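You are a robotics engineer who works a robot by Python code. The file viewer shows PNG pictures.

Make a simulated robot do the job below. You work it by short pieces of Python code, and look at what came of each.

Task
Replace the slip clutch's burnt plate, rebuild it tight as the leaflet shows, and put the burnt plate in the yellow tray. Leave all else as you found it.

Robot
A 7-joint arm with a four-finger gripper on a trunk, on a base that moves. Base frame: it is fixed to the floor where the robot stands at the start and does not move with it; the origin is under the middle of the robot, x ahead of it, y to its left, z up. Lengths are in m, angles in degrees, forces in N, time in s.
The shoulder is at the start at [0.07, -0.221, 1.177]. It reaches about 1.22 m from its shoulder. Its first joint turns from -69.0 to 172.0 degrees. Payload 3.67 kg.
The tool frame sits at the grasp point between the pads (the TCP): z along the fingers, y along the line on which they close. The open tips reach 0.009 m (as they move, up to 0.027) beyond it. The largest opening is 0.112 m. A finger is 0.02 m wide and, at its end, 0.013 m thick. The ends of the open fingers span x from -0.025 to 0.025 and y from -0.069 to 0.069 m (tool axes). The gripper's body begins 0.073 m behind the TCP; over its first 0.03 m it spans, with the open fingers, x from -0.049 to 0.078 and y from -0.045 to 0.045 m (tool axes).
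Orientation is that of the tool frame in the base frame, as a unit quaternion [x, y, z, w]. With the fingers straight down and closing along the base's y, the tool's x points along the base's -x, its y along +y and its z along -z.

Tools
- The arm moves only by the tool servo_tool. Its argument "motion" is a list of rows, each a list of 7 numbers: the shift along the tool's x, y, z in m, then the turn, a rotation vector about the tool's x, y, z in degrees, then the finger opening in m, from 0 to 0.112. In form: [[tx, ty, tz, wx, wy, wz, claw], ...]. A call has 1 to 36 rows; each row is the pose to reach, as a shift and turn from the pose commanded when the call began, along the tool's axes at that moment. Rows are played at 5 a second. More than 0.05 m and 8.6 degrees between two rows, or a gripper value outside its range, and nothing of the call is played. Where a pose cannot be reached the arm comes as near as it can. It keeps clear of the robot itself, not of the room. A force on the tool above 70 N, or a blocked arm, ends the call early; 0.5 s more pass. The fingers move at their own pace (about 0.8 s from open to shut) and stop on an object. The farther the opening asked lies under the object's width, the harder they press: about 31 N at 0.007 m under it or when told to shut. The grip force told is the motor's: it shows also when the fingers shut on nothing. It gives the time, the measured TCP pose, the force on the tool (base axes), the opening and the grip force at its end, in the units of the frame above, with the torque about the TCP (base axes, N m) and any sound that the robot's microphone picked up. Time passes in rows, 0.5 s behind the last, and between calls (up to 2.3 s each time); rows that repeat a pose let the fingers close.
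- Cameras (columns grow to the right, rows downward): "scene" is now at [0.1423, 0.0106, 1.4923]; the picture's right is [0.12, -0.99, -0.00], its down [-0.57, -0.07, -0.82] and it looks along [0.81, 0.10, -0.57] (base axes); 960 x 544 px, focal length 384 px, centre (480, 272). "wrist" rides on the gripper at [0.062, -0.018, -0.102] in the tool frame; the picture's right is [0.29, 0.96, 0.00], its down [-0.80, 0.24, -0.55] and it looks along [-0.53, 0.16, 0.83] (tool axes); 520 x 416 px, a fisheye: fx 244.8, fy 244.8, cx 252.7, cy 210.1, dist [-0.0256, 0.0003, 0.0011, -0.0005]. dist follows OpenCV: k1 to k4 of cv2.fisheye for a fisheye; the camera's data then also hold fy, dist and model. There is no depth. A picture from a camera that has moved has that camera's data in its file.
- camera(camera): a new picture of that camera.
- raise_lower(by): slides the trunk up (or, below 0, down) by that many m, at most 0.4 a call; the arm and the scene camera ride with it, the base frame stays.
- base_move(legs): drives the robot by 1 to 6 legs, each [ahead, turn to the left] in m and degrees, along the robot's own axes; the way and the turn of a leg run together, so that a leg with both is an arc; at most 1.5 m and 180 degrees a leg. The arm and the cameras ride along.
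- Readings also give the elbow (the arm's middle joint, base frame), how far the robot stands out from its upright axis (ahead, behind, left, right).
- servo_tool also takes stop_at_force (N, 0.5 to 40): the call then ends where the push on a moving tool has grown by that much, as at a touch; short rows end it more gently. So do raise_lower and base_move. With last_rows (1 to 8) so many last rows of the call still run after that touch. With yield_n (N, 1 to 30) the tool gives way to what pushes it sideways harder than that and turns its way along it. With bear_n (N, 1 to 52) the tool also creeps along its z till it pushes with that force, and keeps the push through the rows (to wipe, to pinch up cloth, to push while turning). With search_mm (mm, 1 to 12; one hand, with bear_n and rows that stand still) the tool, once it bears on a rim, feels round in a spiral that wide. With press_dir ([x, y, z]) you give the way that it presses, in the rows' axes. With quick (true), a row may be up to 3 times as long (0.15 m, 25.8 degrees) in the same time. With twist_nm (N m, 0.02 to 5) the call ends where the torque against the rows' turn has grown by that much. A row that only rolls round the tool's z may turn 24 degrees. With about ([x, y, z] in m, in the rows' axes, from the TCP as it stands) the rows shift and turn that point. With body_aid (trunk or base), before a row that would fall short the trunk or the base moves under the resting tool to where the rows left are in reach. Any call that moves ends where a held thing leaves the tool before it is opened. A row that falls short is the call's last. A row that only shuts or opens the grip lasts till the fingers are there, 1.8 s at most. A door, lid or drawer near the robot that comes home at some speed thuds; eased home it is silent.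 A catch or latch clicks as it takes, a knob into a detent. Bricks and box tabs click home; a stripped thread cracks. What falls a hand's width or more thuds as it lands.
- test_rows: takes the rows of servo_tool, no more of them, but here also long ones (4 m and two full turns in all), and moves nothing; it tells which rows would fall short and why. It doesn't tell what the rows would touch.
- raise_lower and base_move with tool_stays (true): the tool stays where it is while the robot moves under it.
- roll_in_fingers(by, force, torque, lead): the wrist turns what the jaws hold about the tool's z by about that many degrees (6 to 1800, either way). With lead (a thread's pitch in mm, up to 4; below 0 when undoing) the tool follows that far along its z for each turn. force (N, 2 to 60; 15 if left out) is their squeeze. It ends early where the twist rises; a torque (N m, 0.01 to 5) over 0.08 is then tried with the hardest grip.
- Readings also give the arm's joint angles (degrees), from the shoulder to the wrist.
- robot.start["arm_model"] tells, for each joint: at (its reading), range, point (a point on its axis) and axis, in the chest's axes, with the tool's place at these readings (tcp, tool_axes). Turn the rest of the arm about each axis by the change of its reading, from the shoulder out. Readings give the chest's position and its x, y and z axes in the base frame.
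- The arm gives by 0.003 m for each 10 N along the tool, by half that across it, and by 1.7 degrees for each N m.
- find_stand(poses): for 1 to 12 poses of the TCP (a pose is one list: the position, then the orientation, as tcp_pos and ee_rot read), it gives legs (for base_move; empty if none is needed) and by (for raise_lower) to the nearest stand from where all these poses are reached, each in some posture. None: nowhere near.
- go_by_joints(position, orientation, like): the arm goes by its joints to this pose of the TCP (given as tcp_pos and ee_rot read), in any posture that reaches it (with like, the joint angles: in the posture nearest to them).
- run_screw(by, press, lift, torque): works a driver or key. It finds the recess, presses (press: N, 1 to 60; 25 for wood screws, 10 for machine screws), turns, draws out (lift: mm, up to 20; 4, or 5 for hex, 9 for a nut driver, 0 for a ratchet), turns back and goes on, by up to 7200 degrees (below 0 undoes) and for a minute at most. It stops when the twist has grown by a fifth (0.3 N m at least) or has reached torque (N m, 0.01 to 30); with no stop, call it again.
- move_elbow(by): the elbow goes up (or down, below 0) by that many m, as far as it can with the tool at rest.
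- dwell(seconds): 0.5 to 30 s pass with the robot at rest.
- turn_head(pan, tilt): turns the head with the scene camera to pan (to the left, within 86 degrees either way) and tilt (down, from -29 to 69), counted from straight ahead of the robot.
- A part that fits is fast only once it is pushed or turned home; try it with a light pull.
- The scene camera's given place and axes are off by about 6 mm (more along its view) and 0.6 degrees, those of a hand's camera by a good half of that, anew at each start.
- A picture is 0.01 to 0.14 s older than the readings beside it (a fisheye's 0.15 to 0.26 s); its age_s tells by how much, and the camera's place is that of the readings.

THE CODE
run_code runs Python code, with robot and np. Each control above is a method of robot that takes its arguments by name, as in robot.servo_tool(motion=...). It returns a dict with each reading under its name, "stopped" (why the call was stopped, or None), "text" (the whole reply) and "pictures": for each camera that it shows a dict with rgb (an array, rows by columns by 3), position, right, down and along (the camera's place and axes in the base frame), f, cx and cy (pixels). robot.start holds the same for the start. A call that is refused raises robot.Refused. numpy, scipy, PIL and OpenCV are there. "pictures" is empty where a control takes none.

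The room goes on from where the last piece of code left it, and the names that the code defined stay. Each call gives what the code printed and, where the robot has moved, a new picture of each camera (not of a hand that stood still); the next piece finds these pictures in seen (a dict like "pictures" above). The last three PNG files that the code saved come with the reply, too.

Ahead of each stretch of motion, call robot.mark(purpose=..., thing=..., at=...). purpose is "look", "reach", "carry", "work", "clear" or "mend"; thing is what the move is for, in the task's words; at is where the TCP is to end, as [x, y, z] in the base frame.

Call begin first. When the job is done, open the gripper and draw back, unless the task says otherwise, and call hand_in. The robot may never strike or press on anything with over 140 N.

Request:
begin()

```text
The code runs in /workdir/runs/start0.
t: 0.0
tcp_pos: [0.6728, -0.2936, 1.2122]
ee_rot: [0.0, 1.0, 0.0, 0.001]
contact_force: [-0.6, 0.4, -0.5]
wrist_torque: [-0.03, -0.01, 0.01]
grip_width: 0.1121
finger_force: 0.1
joint angles: [163.5, 2.6, -6.0, 106.3, -0.9, -57.0, -5.9]
elbow: [0.255, -0.2482, 1.6636]
trunk travel left (down, up): [-0.625, 0.215]
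robot x, y, heading: [0.0004, 0.002, -0.1]
stands out: [0.73, 0.28, 0.3, 0.372]
chest position: [0.0005, -0.0002, 1.1771]
chest axes: [[1.0, 0.0, -0.0001], [0.0, 1.0, 0.0003], [0.0001, -0.0003, 1.0]]
head pan, tilt: [6.9, 35.1]
at 0 s; pictures: scene, wrist
```

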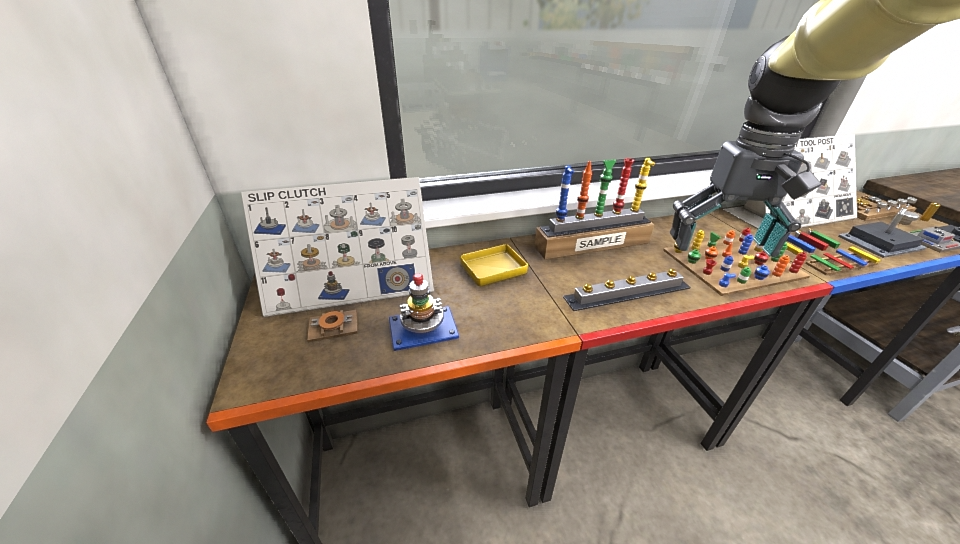

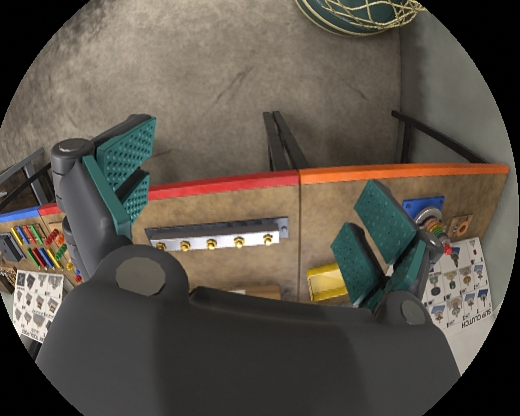

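```python
from PIL import Image
import cv2
print(robot.start.keys())
for k,v in robot.start.items():
    if k not in('pictures','text'): print(k,v)
p=robot.start['pictures']['scene']
print({k:v for k,v in p.items() if k!='rgb'})
print({k:v for k,v in robot.start['pictures']['wrist'].items() if k!='rgb'})
def crop(p,box,s,name):
    im=Image.fromarray(p['rgb'] if isinstance(p,dict) else p).crop(box)
    im=im.resize((int(im.width*s),int(im.height*s)),Image.LANCZOS); im.save(name)
crop(p,(235,170,445,320),6,'a.png')
crop(p,(295,235,535,360),6,'b.png')
```

```text
dict_keys(['stopped', 'text', 't', 'tcp_pos', 'ee_rot', 'contact_force', 'wrist_torque', 'grip_width', 'finger_force', 'joint angles', 'elbow', 'trunk travel left (down, up)', 'robot x, y, heading', 'stands out', 'chest position', 'chest axes', 'head pan, tilt', 'pictures', 'arm_model'])
stopped None
t 0.0
tcp_pos [0.6728, -0.2936, 1.2122]
ee_rot [0.0, 1.0, 0.0, 0.001]
contact_force [-0.6, 0.4, -0.5]
wrist_torque [-0.03, -0.01, 0.01]
grip_width 0.1121
finger_force 0.1
joint angles [163.5, 2.6, -6.0, 106.3, -0.9, -57.0, -5.9]
elbow [0.255, -0.2482, 1.6636]
trunk travel left (down, up) [-0.625, 0.215]
robot x, y, heading [0.0004, 0.002, -0.1]
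stands out [0.73, 0.28, 0.3, 0.372]
chest position [0.0005, -0.0002, 1.1771]
chest axes [[1.0, 0.0, -0.0001], [0.0, 1.0, 0.0003], [0.0001, -0.0003, 1.0]]
head pan, tilt [6.9, 35.1]
arm_model {'at': [163.45, 2.58, -5.95, 106.31, -0.93, -56.96, -5.92], 'range': [[-66.0, 170.0], [-23.0, 147.0], [-147.0, 147.0], [2.0, 144.0], [-164.0, 164.0], [-115.0, 115.0], [-172.0, 172.0]], 'point': [[0.0698, -0.1358, 0.0001], [0.0698, -0.2211, 0.0002], [0.1142, -0.2281, 0.1496], [0.2525, -0.2481, 0.4876], [0.4004, -0.2641, 0.4346], [0.6726, -0.2925, 0.2567], [0.6726, -0.2925, 0.2017]], 'axis': [[0.0, -1.0, 0.0003], [0.9586, -0.0001, -0.2847], [0.2844, -0.0447, 0.9577], [0.1121, 0.9936, 0.013], [0.8339, -0.0869, -0.545], [-0.1033, -0.9946, 0.0006], [0.0003, -0.0006, -1.0]], 'slides': [False, False, False, False, False, False, False], 'tcp': [0.6726, -0.2926, 0.0352], 'tool_axes': [[-1.0, 0.0001, -0.0003], [0.0001, 1.0, -0.0006], [0.0003, -0.0006, -1.0]]}
{'position': array([0.1423, 0.0106, 1.4923]), 'right': array([ 1.200e-01, -9.928e-01, -3.000e-04]), 'down': array([-0.5709, -0.0687, -0.8182]), 'along': array([ 0.8122,  0.0983, -0.575 ]), 'f': 383.9, 'cx': 480.0, 'cy': 272.0, 'age_s': 0.051}
{'position': array([ 0.612 , -0.3127,  1.3152]), 'right': array([-2.879e-01,  9.576e-01,  6.000e-04]), 'down': array([0.7971, 0.2392, 0.5543]), 'along': array([ 0.5308,  0.1601, -0.8323]), 'f': 244.8, 'cx': 252.7, 'cy': 210.1, 'fy': 244.8, 'dist': array([-0.0256,  0.0003,  0.0011, -0.0005]), 'model': 'fisheye', 'age_s': 0.184}
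at 0 s; pictures: a.png, b.png
```

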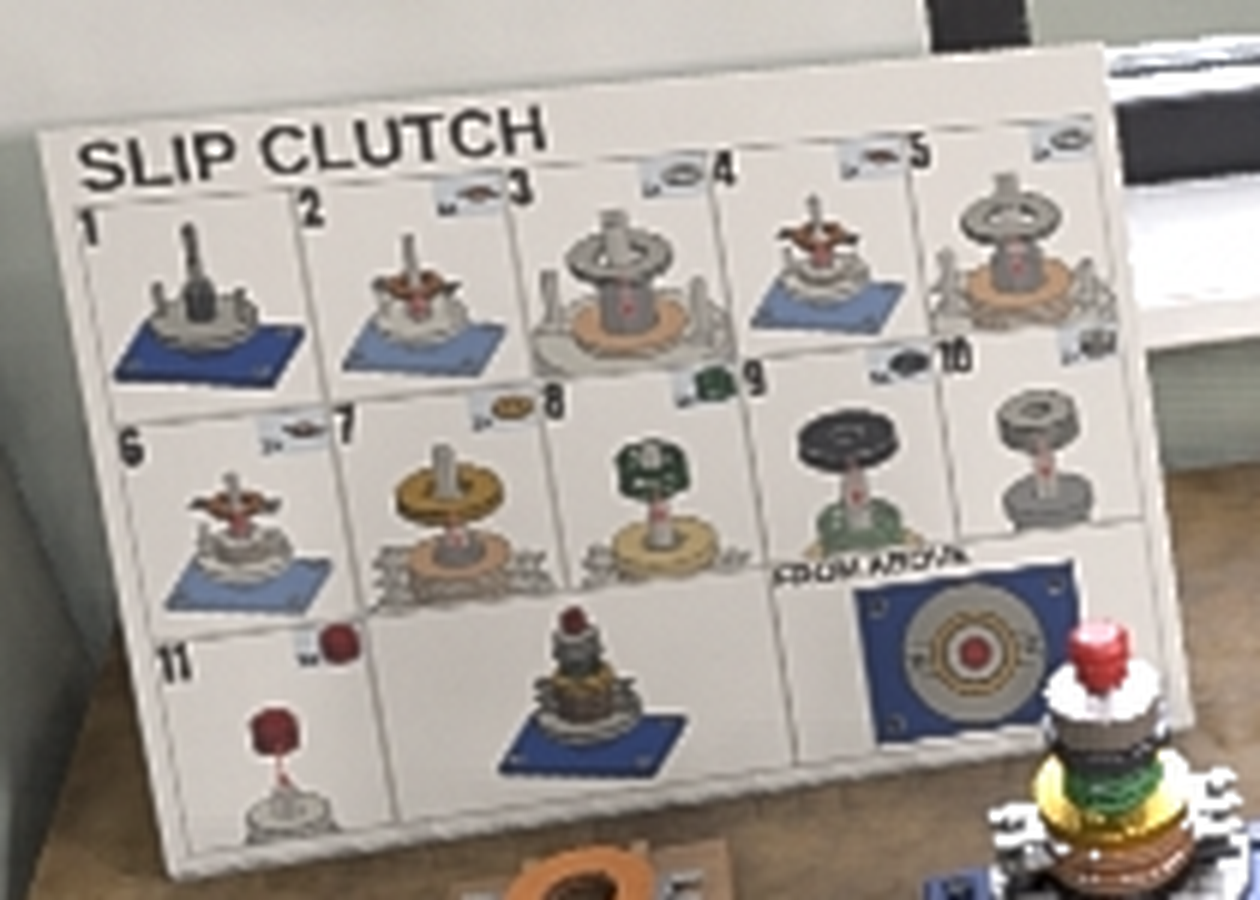

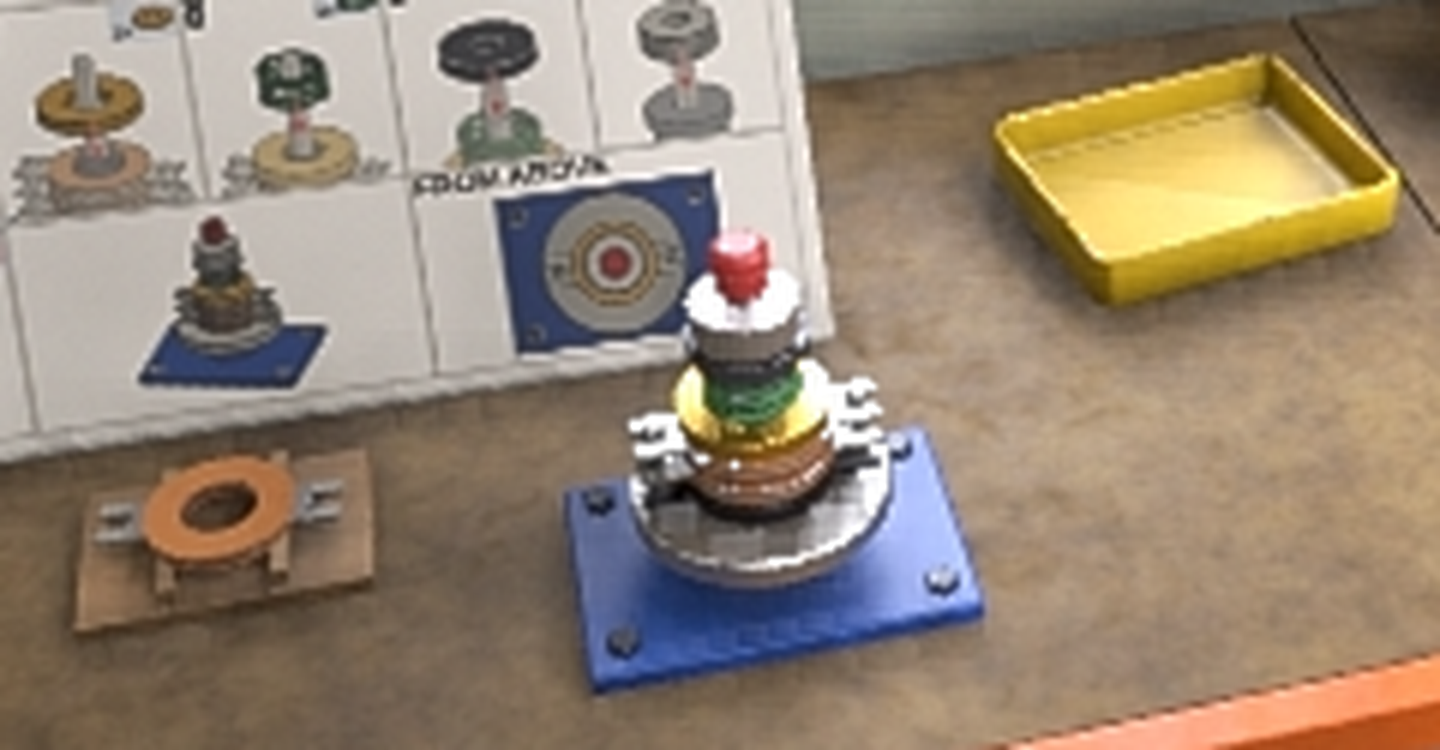

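```python
from scipy.spatial.transform import Rotation as R
from scipy.optimize import least_squares
def ray(p,u,v):
    if p.get('model')=='fisheye':
        K=np.array([[p['f'],0,p['cx']],[0,p['fy'],p['cy']],[0,0,1]])
        x,y=(u-p['cx'])/p['f'],(v-p['cy'])/p['fy']
        td=np.hypot(x,y); th=td; k=p['dist']
        for i in range(20):
            th=td/(1+k[0]*th**2+k[1]*th**4+k[2]*th**6+k[3]*th**8)
        s=np.sin(th)/max(td,1e-9)
        d=x*s*np.array(p['right'])+y*s*np.array(p['down'])+np.cos(th)*np.array(p['along'])
    else:
        d=(u-p['cx'])/p['f']*np.array(p['right'])+(v-p['cy'])/p['f']*np.array(p['down'])+np.array(p['along'])
    return np.array(p['position']),d/np.linalg.norm(d)
def proj(p,X):
    X=np.atleast_2d(np.array(X,float))-p['position']
    x,y,z=X@p['right'],X@p['down'],X@p['along']
    if p.get('model')=='fisheye':
        r=np.hypot(x,y); th=np.arctan2(r,z);k=p['dist']
        td=th*(1+k[0]*th**2+k[1]*th**4+k[2]*th**6+k[3]*th**8)
        return np.c_[p['cx']+p['f']*td*x/r,p['cy']+p['fy']*td*y/r]
    return np.c_[p['cx']+p['f']*x/z,p['cy']+p['f']*y/z]
def onz(p,u,v,z):
    o,d=ray(p,u,v); return o+d*(z-o[2])/d[2]
def tri(obs):
    A=np.zeros((3,3));b=np.zeros(3)
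    for p,u,v in obs:
        o,d=ray(p,u,v);M=np.eye(3)-np.outer(d,d);A+=M;b+=M@o
    X=np.linalg.solve(A,b)
    return X,[np.round(proj(p,X)[0]-[u,v],1) for p,u,v in obs]
np.set_printoptions(precision=4,suppress=True,linewidth=160)
S0=robot.start['pictures']['scene'];W0=robot.start['pictures']['wrist']
crop(W0,(380,150,520,290),8,'a.png')
crop(S0,(380,265,470,355),12,'b.png')
crop(W0,(270,150,410,320),7,'c.png')
```

```text
at 0 s; pictures: a.png, b.png, c.png
```

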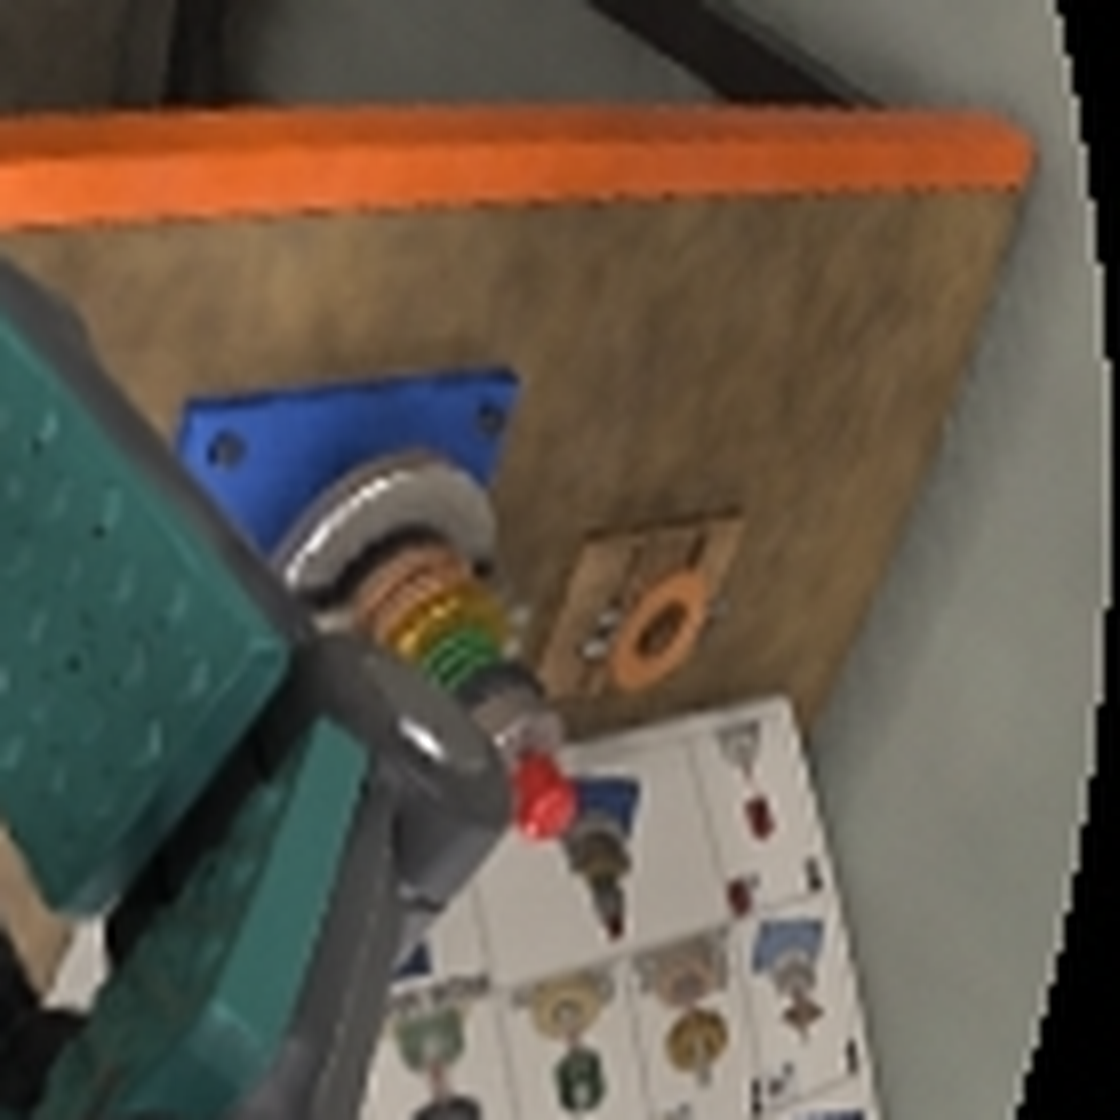

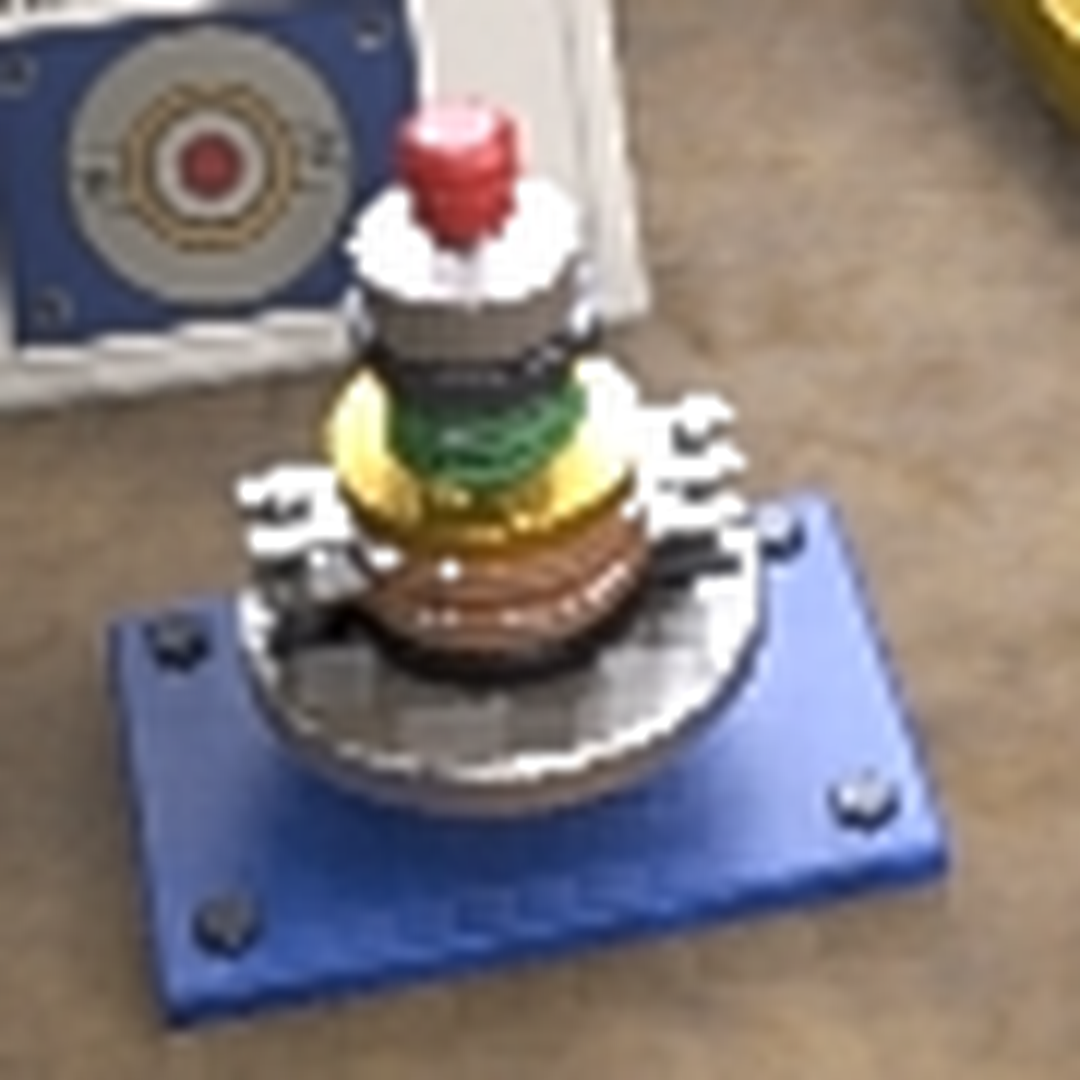

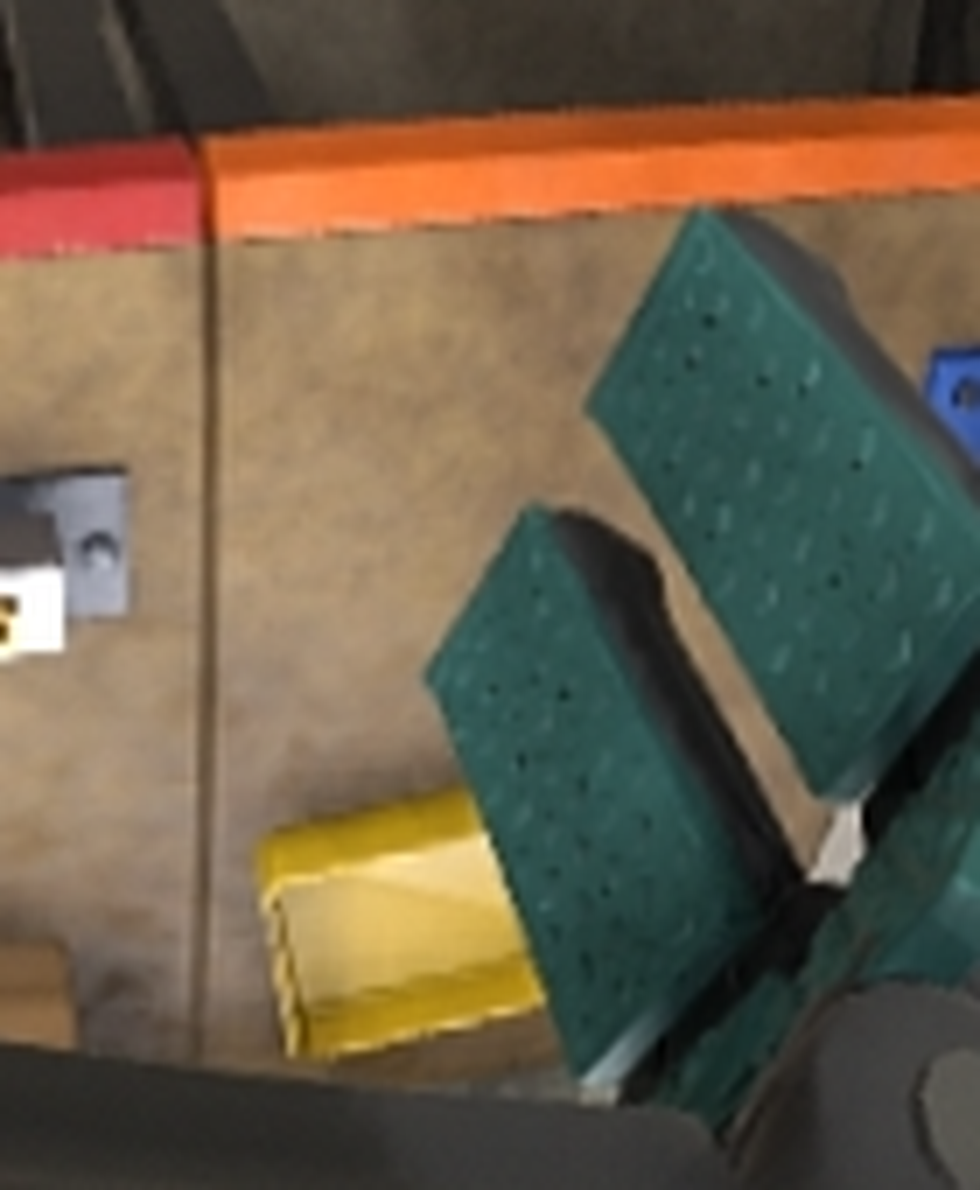

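```python
def c2(box,s,x,y): return (box[0]+x/s-0.5,box[1]+y/s-0.5)
bs=(380,265);bw=(380,150)
for n,a,b in [('screwFR',(863,795),(226,450)),('screwFL',(224,921),(491,418)),('cornerFR',(945,850),(190,408)),('cornerFL',(168,995),(520,378)),('cap',(460,125),(548,812))]:
    print(n,tri([(S0,*c2(bs,12,*a)),(W0,*c2(bw,8,*b))]))
print('spare',tri([(S0,*c2((295,235),6,220,506)),(W0,*c2(bw,8,660,632))]))
print('tablecorner',tri([(S0,578.5,335.5),(W0,*c2((270,150),7,215,240))]))
print('trayFR',tri([(S0,*c2((295,235),6,1400,175)),(W0,*c2((270,150),7,262,885))]))
```

```text
screwFR (array([0.7741, 0.1518, 0.8689]), [array([0.8, 1.8]), array([0.5, 1.6])])
screwFL (array([0.7244, 0.263 , 0.8713]), [array([0.7, 1.9]), array([0.5, 1.5])])
cornerFR (array([0.7685, 0.1349, 0.8613]), [array([0.9, 2. ]), array([0.6, 1.8])])
cornerFL (array([0.707 , 0.2686, 0.869 ]), [array([0.8, 2. ]), array([0.5, 1.5])])
cap (array([0.7867, 0.2214, 1.0132]), [array([0.4, 1.6]), array([0.3, 1.4])])
spare (array([0.7666, 0.4365, 0.8823]), [array([0.4, 1.6]), array([0.3, 1.1])])
tablecorner (array([ 0.8154, -0.1424,  0.8506]), [array([0.7, 1. ]), array([0.5, 1.1])])
trayFR (array([ 1.0646, -0.0172,  0.8756]), [array([0.4, 1.3]), array([0.3, 1.3])])
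at 0 s; pictures: none, as the robot has not moved
```

```python
def topview(p,z,xr,yr,res,name=None,grid=0.1):
    xs=np.arange(xr[1],xr[0],-res); ys=np.arange(yr[1],yr[0],-res)
    Y,X=np.meshgrid(ys,xs)
    P=np.c_[X.ravel(),Y.ravel(),np.full(X.size,z)]
    uv=proj(p,P).astype(np.float32).reshape(len(xs),len(ys),2)
    im=cv2.remap(p['rgb'],uv[...,0],uv[...,1],cv2.INTER_CUBIC)
    if grid:
        for x in np.arange(np.ceil(xr[0]/grid)*grid,xr[1],grid):
            r=int(round((xr[1]-x)/res)); cv2.line(im,(0,r),(im.shape[1],r),(0,255,255),1); cv2.putText(im,'%.3f'%x,(2,r-2),0,0.45,(255,0,255),1)
        for y in np.arange(np.ceil(yr[0]/grid)*grid,yr[1],grid):
            c=int(round((yr[1]-y)/res)); cv2.line(im,(c,0),(c,im.shape[0]),(0,255,255),1); cv2.putText(im,'%.3f'%y,(c+2,12),0,0.45,(255,0,255),1)
    if name: Image.fromarray(im).save(name)
    return im
topview(S0,0.86,(0.4,1.3),(-0.3,0.8),0.001,'a.png')
topview(S0,0.0,(0.2,1.6),(-0.8,1.0),0.002,'b.png',0.2)
for uv in [(209,418),(580,338),(511,240)]: print(onz(S0,*uv,0.86))
print(robot.find_stand(poses=[[0.787,0.221,1.08,0,1,0,0],[0.787,0.221,0.89,0,1,0,0],[0.767,0.437,0.89,0,1,0,0],[1.05,0.05,0.9,0,1,0,0]])['text'])
```

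```text
[0.5065 0.5623 0.86  ]
[ 0.8007 -0.1415  0.86  ]
[1.227  0.0404 0.86  ]
legs: [[0.0, 26.6], [0.1677, 0.0], [0.0, -11.6]]
by: 0.0
at 0 s; pictures: scene, wrist, a.png, b.png
```

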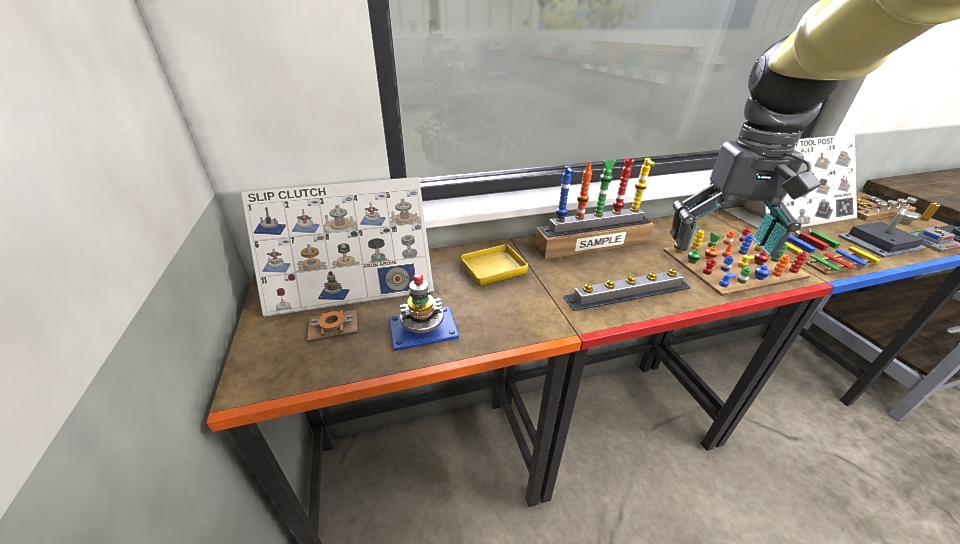

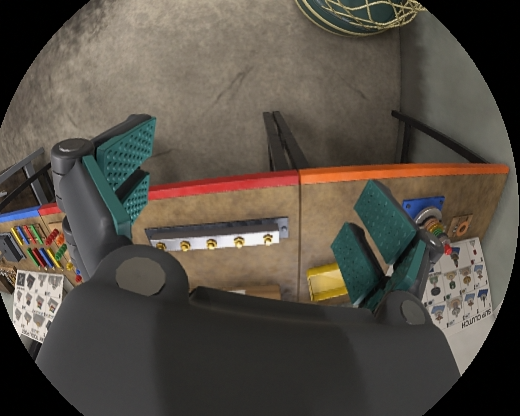

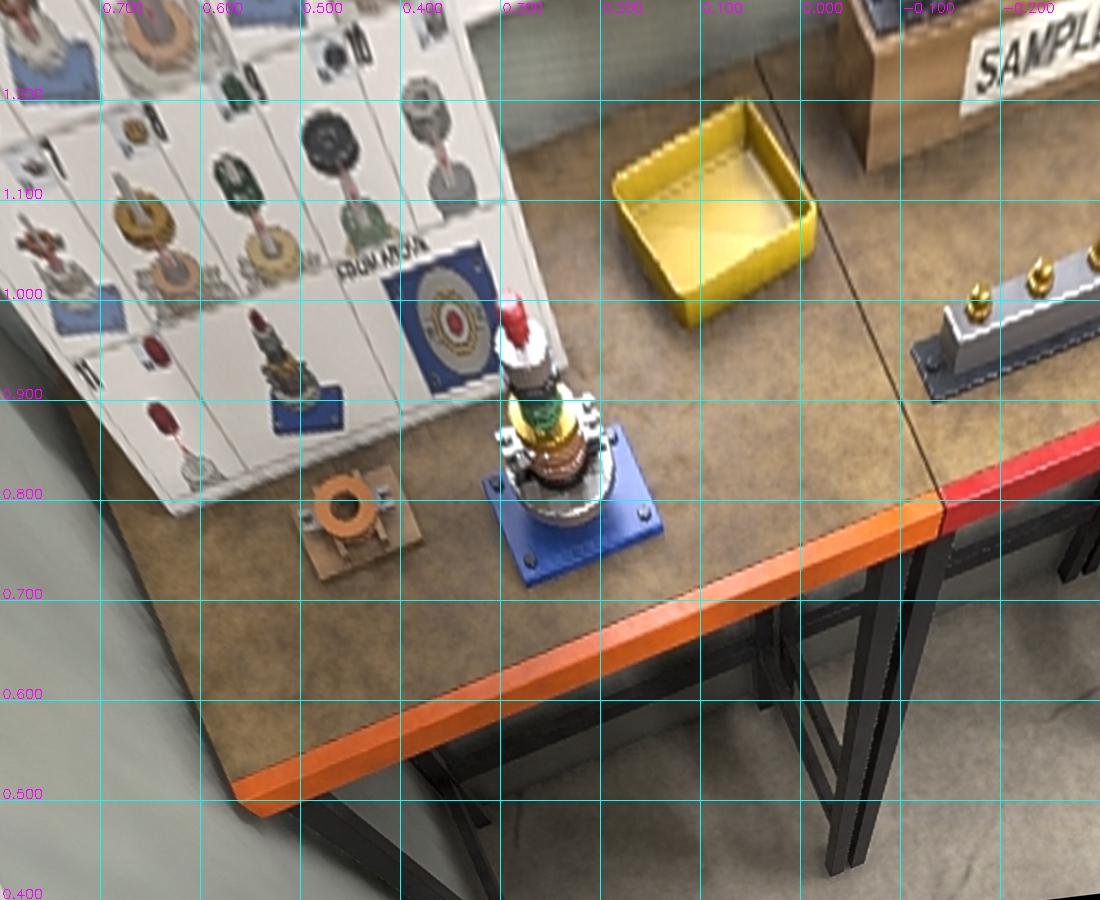

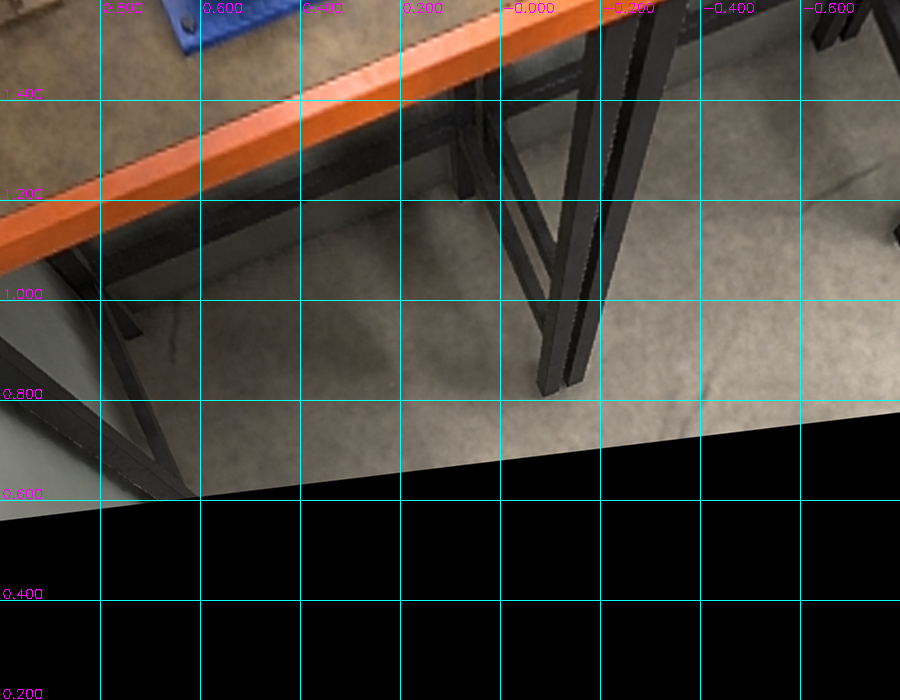

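```python
robot.mark(purpose="reach",thing="slip clutch",at=[0.95,0.03,1.21])
r=robot.base_move(legs=[[0.23,22.7]])
print(r['text'])
S1=robot.camera(camera='scene')['pictures']['scene'];W1=robot.camera(camera='wrist')['pictures']['wrist']
```

```text
t: 2.0
tcp_pos: [0.9617, 0.0369, 1.2104]
ee_rot: [-0.197, 0.98, 0.0, -0.001]
contact_force: [0.4, 0.8, -0.3]
wrist_torque: [0.0, 0.07, -0.01]
grip_width: 0.1121
finger_force: 0.0
joint angles: [163.4, 2.6, -5.9, 106.3, -0.9, -57.0, -5.9]
elbow: [0.557, -0.0841, 1.6653]
trunk travel left (down, up): [-0.625, 0.215]
robot x, y, heading: [0.2249, 0.0479, 22.6]
stands out: [0.732, 0.28, 0.3, 0.371]
chest position: [0.2277, 0.0451, 1.1769]
chest axes: [[0.9219, 0.3874, -0.0014], [-0.3874, 0.9219, 0.0001], [0.0013, 0.0005, 1.0]]
head pan, tilt: [6.9, 35.1]
at 2 s; pictures: scene, wrist
```

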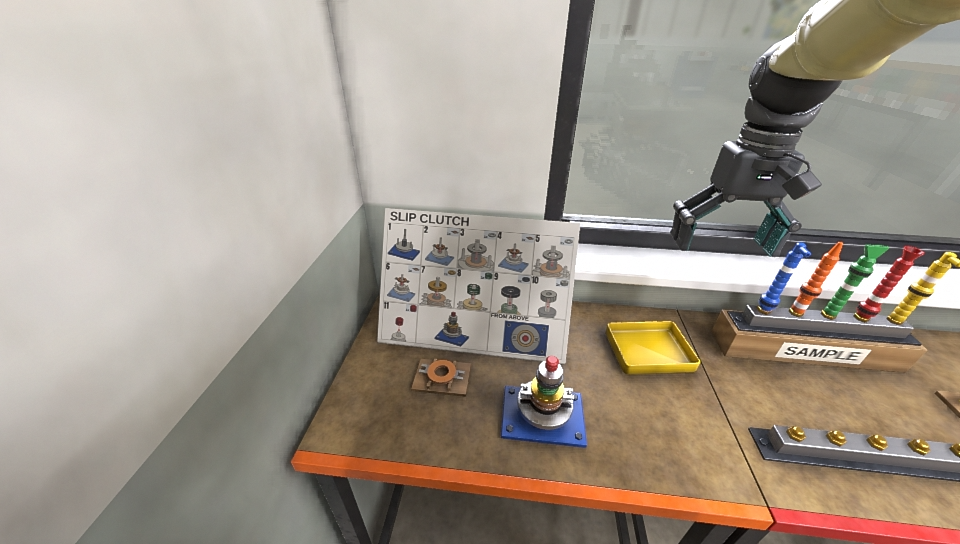

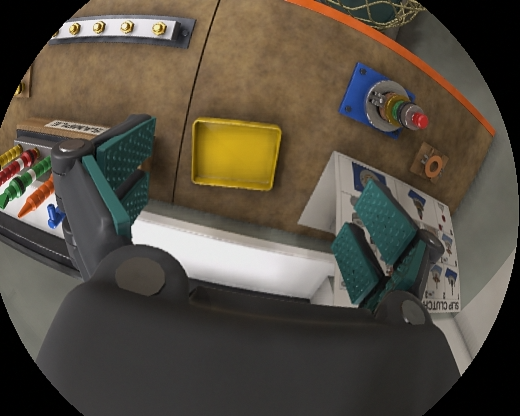

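```python
def snap(cam,n=4):
    ps=[robot.camera(camera=cam)['pictures'][cam] for i in range(n)]
    p=dict(ps[-1]); p['rgb']=np.clip(np.mean([q['rgb'].astype(float) for q in ps],0)+0.5,0,255).astype(np.uint8)
    return p
S1=snap('scene',6);W1=snap('wrist',6)
crop(S1,(370,200,590,370),6,'a.png')
crop(S1,(400,345,600,455),7,'b.png')
crop(W1,(330,50,460,190),8,'c.png')
```

```text
at 2 s; pictures: a.png, b.png, c.png
```

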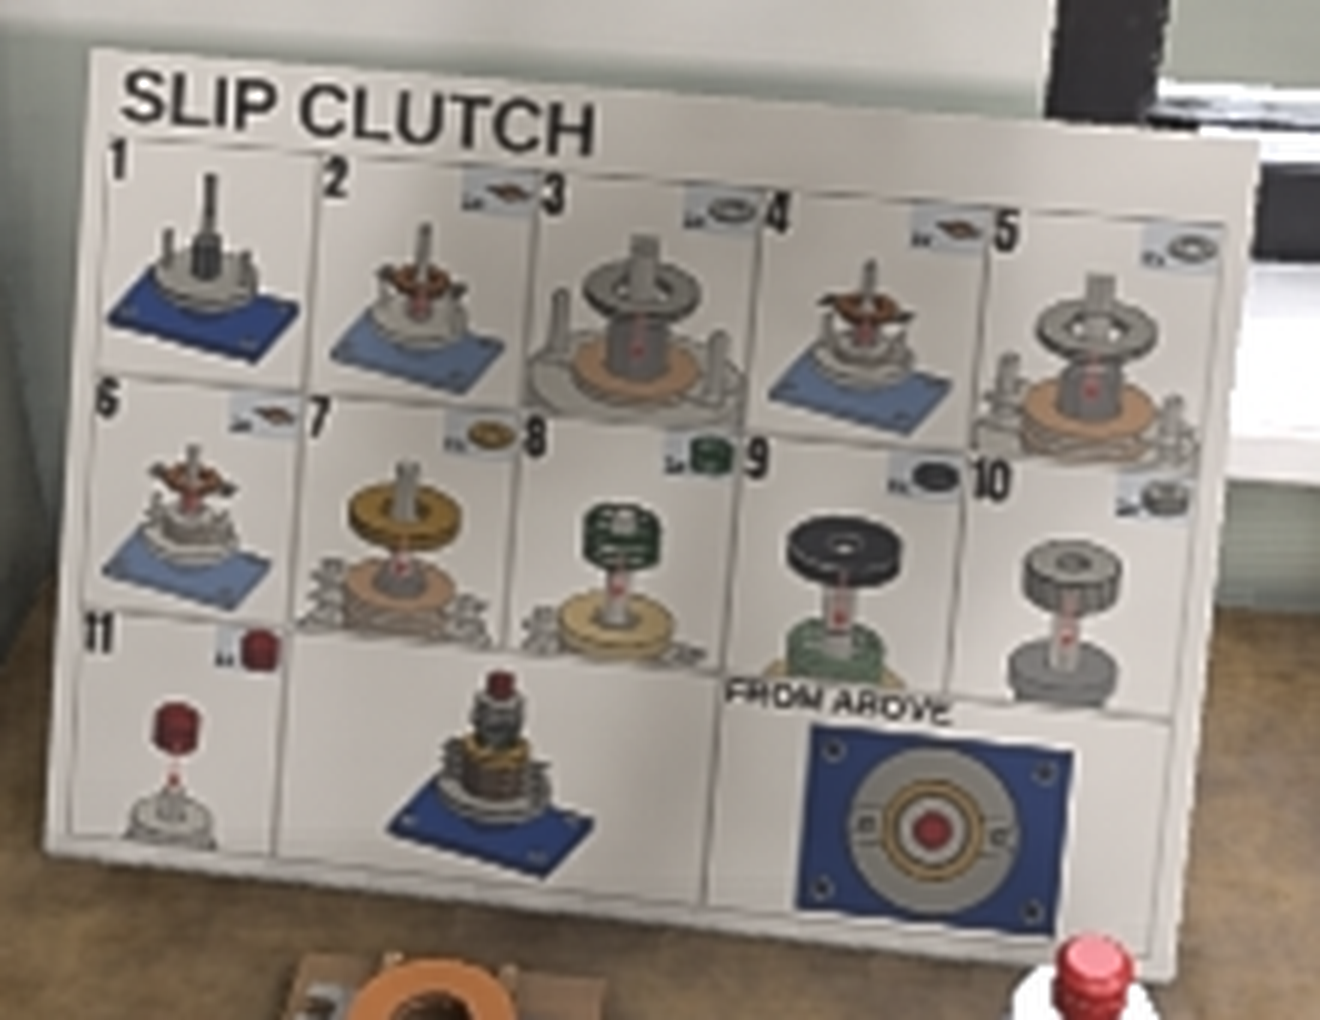

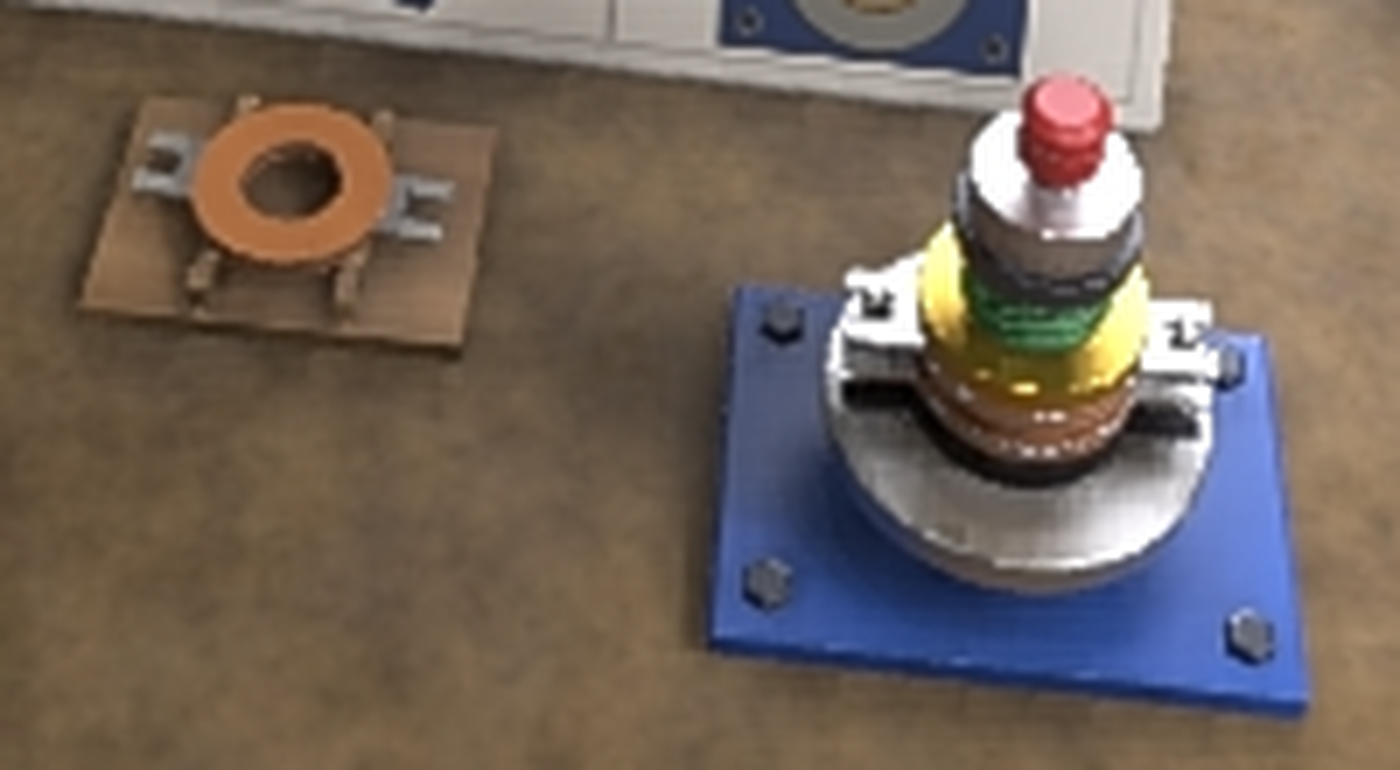

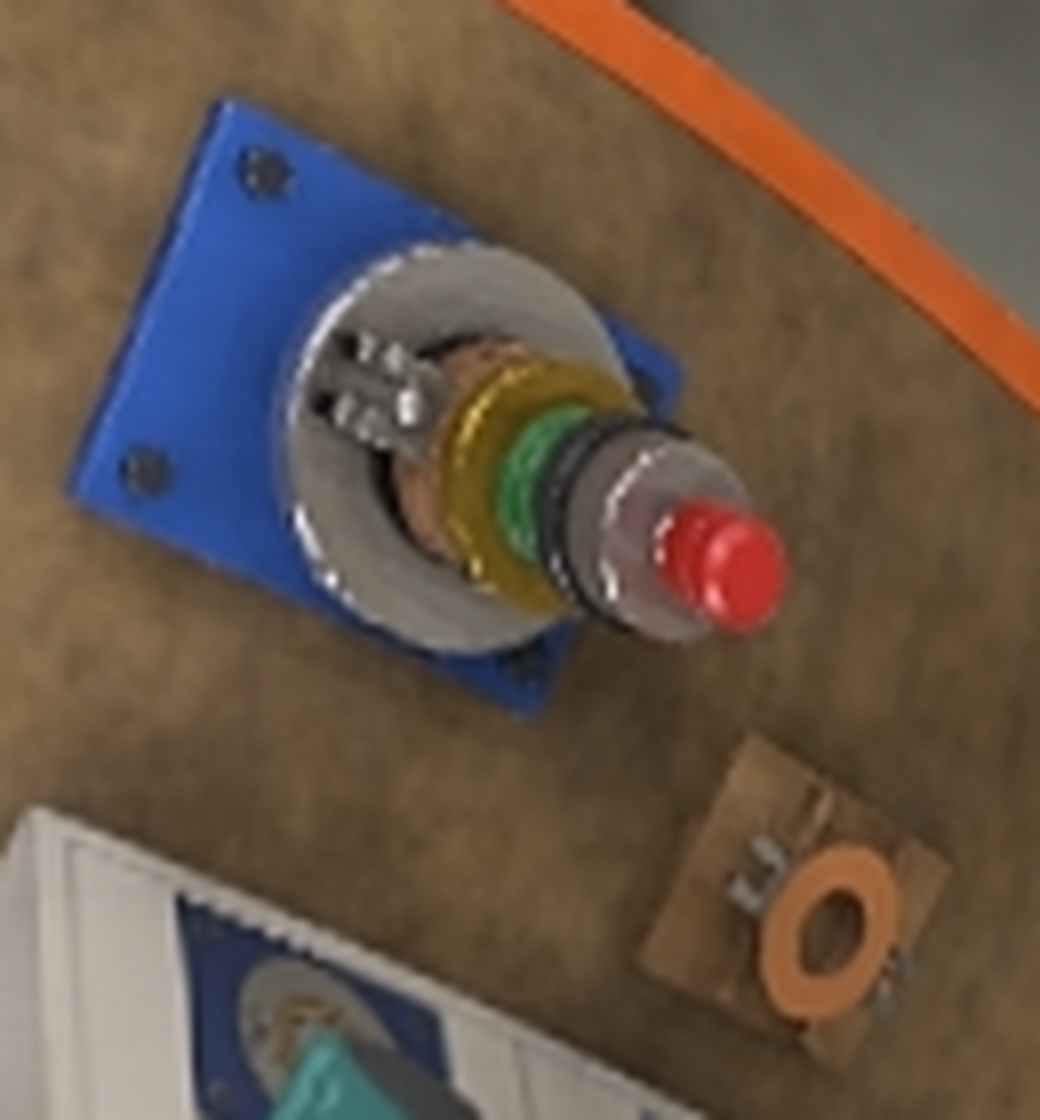

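```python
bs=(400,345);bw=(330,50)
OBS={}
def add(n,key,uv): OBS.setdefault(n,{})[key]=uv
PIC={'S1':S1,'W1':W1}
for n,a,b in [('sFR',(1250,633),(265,173)),('sFL',(769,581),(640,385)),('sBL',(782,320),(527,665)),('sBR',(1224,366),(146,470)),('cap',(1066,100),(750,574)),('spare',(291,180),(833,933)),
  ('cFR',(1308,703),(229,101)),('bdFR',(462,343),(753,735)),('bdFL',(82,303),(950,868)),('bdBR',(497,129),(640,962)),('pinR',(1185,330),(407,404))]:
    add(n,'S1',c2(bs,7,*a));add(n,'W1',c2(bw,8,*b))
    print(n,tri([(S1,*c2(bs,7,*a)),(W1,*c2(bw,8,*b))]))
crop(S1,(495,350,595,450),12,'a.png')
```

```text
sFR (array([0.7733, 0.1486, 0.8694]), [array([2.2, 2.1]), array([1.4, 2.2])])
sFL (array([0.7247, 0.2592, 0.8713]), [array([1.8, 2.4]), array([1.2, 2.2])])
sBL (array([0.801 , 0.2938, 0.8688]), [array([1. , 1.5]), array([0.7, 1.4])])
sBR (array([0.8485, 0.1805, 0.8672]), [array([1.7, 1.8]), array([1.2, 2. ])])
cap (array([0.7862, 0.2204, 1.0126]), [array([1.3, 1.7]), array([1. , 2.1])])
spare (array([0.7657, 0.4346, 0.8803]), [array([0.9, 1.7]), array([0.6, 1.5])])
cFR (array([0.7658, 0.131 , 0.8645]), [array([2.1, 1.9]), array([1.3, 1.9])])
bdFR (array([0.7517, 0.3686, 0.866 ]), [array([0.9, 1.6]), array([0.6, 1.4])])
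bdFL (array([0.7096, 0.4683, 0.8658]), [array([0.9, 1.9]), array([0.6, 1.5])])
bdBR (array([0.8231, 0.3999, 0.8653]), [array([0.9, 1.6]), array([0.6, 1.5])])
pinR (array([0.8021, 0.1851, 0.9325]), [array([1.7, 1.9]), array([1.2, 2.2])])
at 2 s; pictures: a.png
```

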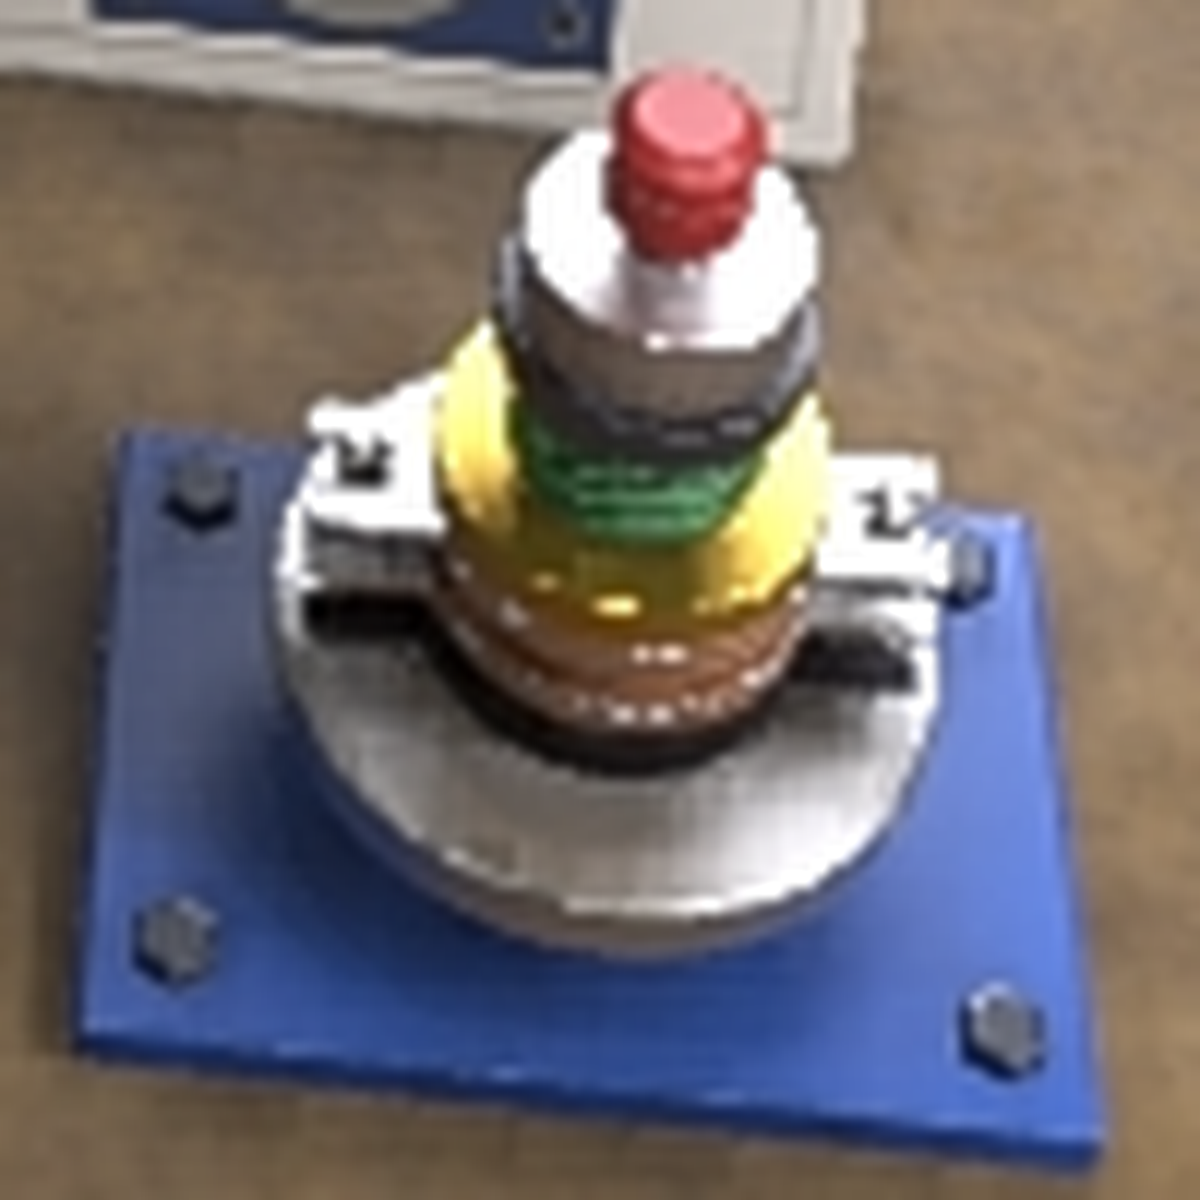

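```python
from scipy.spatial.transform import Slerp
LAST=r; LOG=[]
def Rdown(psi):
    c,s=np.cos(np.radians(psi)),np.sin(np.radians(psi))
    return R.from_matrix(np.array([[c,s,0],[s,-c,0],[0,0,-1]]).T)
def pose(r=None):
    r=r or LAST
    return np.array(r['tcp_pos']),R.from_quat(r['ee_rot'])
def yaw(r=None):
    m=pose(r)[1].as_matrix(); return np.degrees(np.arctan2(m[1,0],m[0,0]))
def brief(r):
    m=R.from_quat(r['ee_rot']).as_matrix()
    print('t',r['t'],'pos',r['tcp_pos'],'yaw %.2f'%yaw(r),'zax',np.round(np.degrees(m[:2,2]),2),'F',r['contact_force'],'T',r['wrist_torque'],'w',r['grip_width'],'ff',r['finger_force'],'stop',r['stopped'])
    known=('t:','tcp_pos','ee_rot','contact_force','wrist_torque','grip_width','finger_force','joint angles','elbow','trunk travel','robot x','stands out','chest','head pan')
    for l in r['text'].split('\n'):
        if not l.startswith(known): print('   >',l)
def torow(p,Rr,g,p0=None,R0=None):
    if p0 is None: p0,R0=pose()
    return [*map(float,R0.inv().apply(np.array(p)-p0)),*map(float,np.degrees((R0.inv()*Rr).as_rotvec())),float(g)]
def servo(rows,**k):
    global LAST
    r=robot.servo_tool(motion=rows,**k); LAST=r; LOG.append({a:b for a,b in r.items() if a!='pictures'}); brief(r); return r
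GRIP=0.112
def plan(wps,psi,g=None,vmax=0.04,wmax=7.5,rad=0.03,gspan=(0,1),rspan=(0,1),nmin=2):
    """flowing path through wps (corners rounded), eased at both ends"""
    p0,R0=pose(); P=[p0]+[np.array(w,float) for w in wps]
    R1=Rdown(psi) if np.isscalar(psi) else psi
    pts=[P[0]]
    for i in range(1,len(P)-1):
        a,b,c=P[i-1],P[i],P[i+1]; la,lc=np.linalg.norm(b-a),np.linalg.norm(c-b)
        ra=rad[i-1] if hasattr(rad,'__len__') else rad
        d1=min(ra,la*(0.9 if i==1 else 0.5));d2=min(ra,lc*(0.9 if i==len(P)-2 else 0.5))
        s,e=b+(a-b)/max(la,1e-9)*d1,b+(c-b)/max(lc,1e-9)*d2
        for t in np.linspace(0,1,12): pts.append((1-t)**2*s+2*t*(1-t)*b+t*t*e)
    pts.append(P[-1]); pts=np.array(pts)
    L=np.r_[0,np.cumsum(np.linalg.norm(np.diff(pts,axis=0),axis=1))]+np.arange(len(pts))*1e-12
    ang=np.degrees((R0.inv()*R1).magnitude())/(rspan[1]-rspan[0])
    n=int(max(nmin,np.ceil(max(L[-1]/vmax,ang/wmax)*1.33)))
    tt=np.linspace(0,1,401); v=np.minimum(1,np.minimum(tt,1-tt)/0.28+0.12); s=np.cumsum(v); s=(s-s[0])/(s[-1]-s[0])
    ss=np.interp(np.arange(1,n+1)/n,tt,s)
    g0=GRIP; g1=g0 if g is None else g
    rv=(R0.inv()*R1).as_rotvec(); rows=[]
    for u in ss:
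        p=np.array([np.interp(u*L[-1],L,pts[:,k]) for k in range(3)])
        ur=np.clip((u-rspan[0])/(rspan[1]-rspan[0]),0,1)
        ug=1.0 if u>gspan[0] else 0.0
        rows.append(torow(p,R0*R.from_rotvec(rv*ur),g0+(g1-g0)*ug,p0,R0))
    return rows
def go(wps,psi,g=None,extra=None,**k):
    global GRIP
    sk={a:k.pop(a) for a in list(k) if a in('stop_at_force','last_rows','bear_n','yield_n','search_mm','twist_nm')}
    rows=plan(wps,psi,g,**k)
    r=servo(rows,**sk)
    if g is not None: GRIP=g
    return r
def wpic(key,n=4):
    p=snap('wrist',n); p['tcp']=pose(); p['w']=LAST['grip_width']; PIC[key]=p; return p
W1['tcp']=pose(); W1['w']=0.1121
PSI=-67.0
rows=plan([(0.845,0.15,1.13)],-112,0.085)
print(len(rows)); print(robot.test_rows(motion=rows)['text'])
robot.mark(purpose="reach",thing="red cap",at=[0.786,0.220,1.02])
go([(0.845,0.15,1.13)],-112,0.085)
print(LAST['joint angles'])
Wa=wpic('Wa'); crop(Wa,(0,0,520,416),2.5,'a.png')
```

```text
9
every row is in reach
t 4.3 pos [0.8434, 0.1486, 1.1302] yaw -111.76 zax [ 0.13 -0.19] F [-0.3, -0.3, 0.2] T [0.0, 0.03, 0.03] w 0.0843 ff 0.1 stop None
   > joints allow a turn about the tool's z of: [80.0, -190.0]
[162.8, 4.2, 12.4, 118.9, -10.9, -45.5, -27.0]
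at 4 s; pictures: scene, wrist, a.png
```

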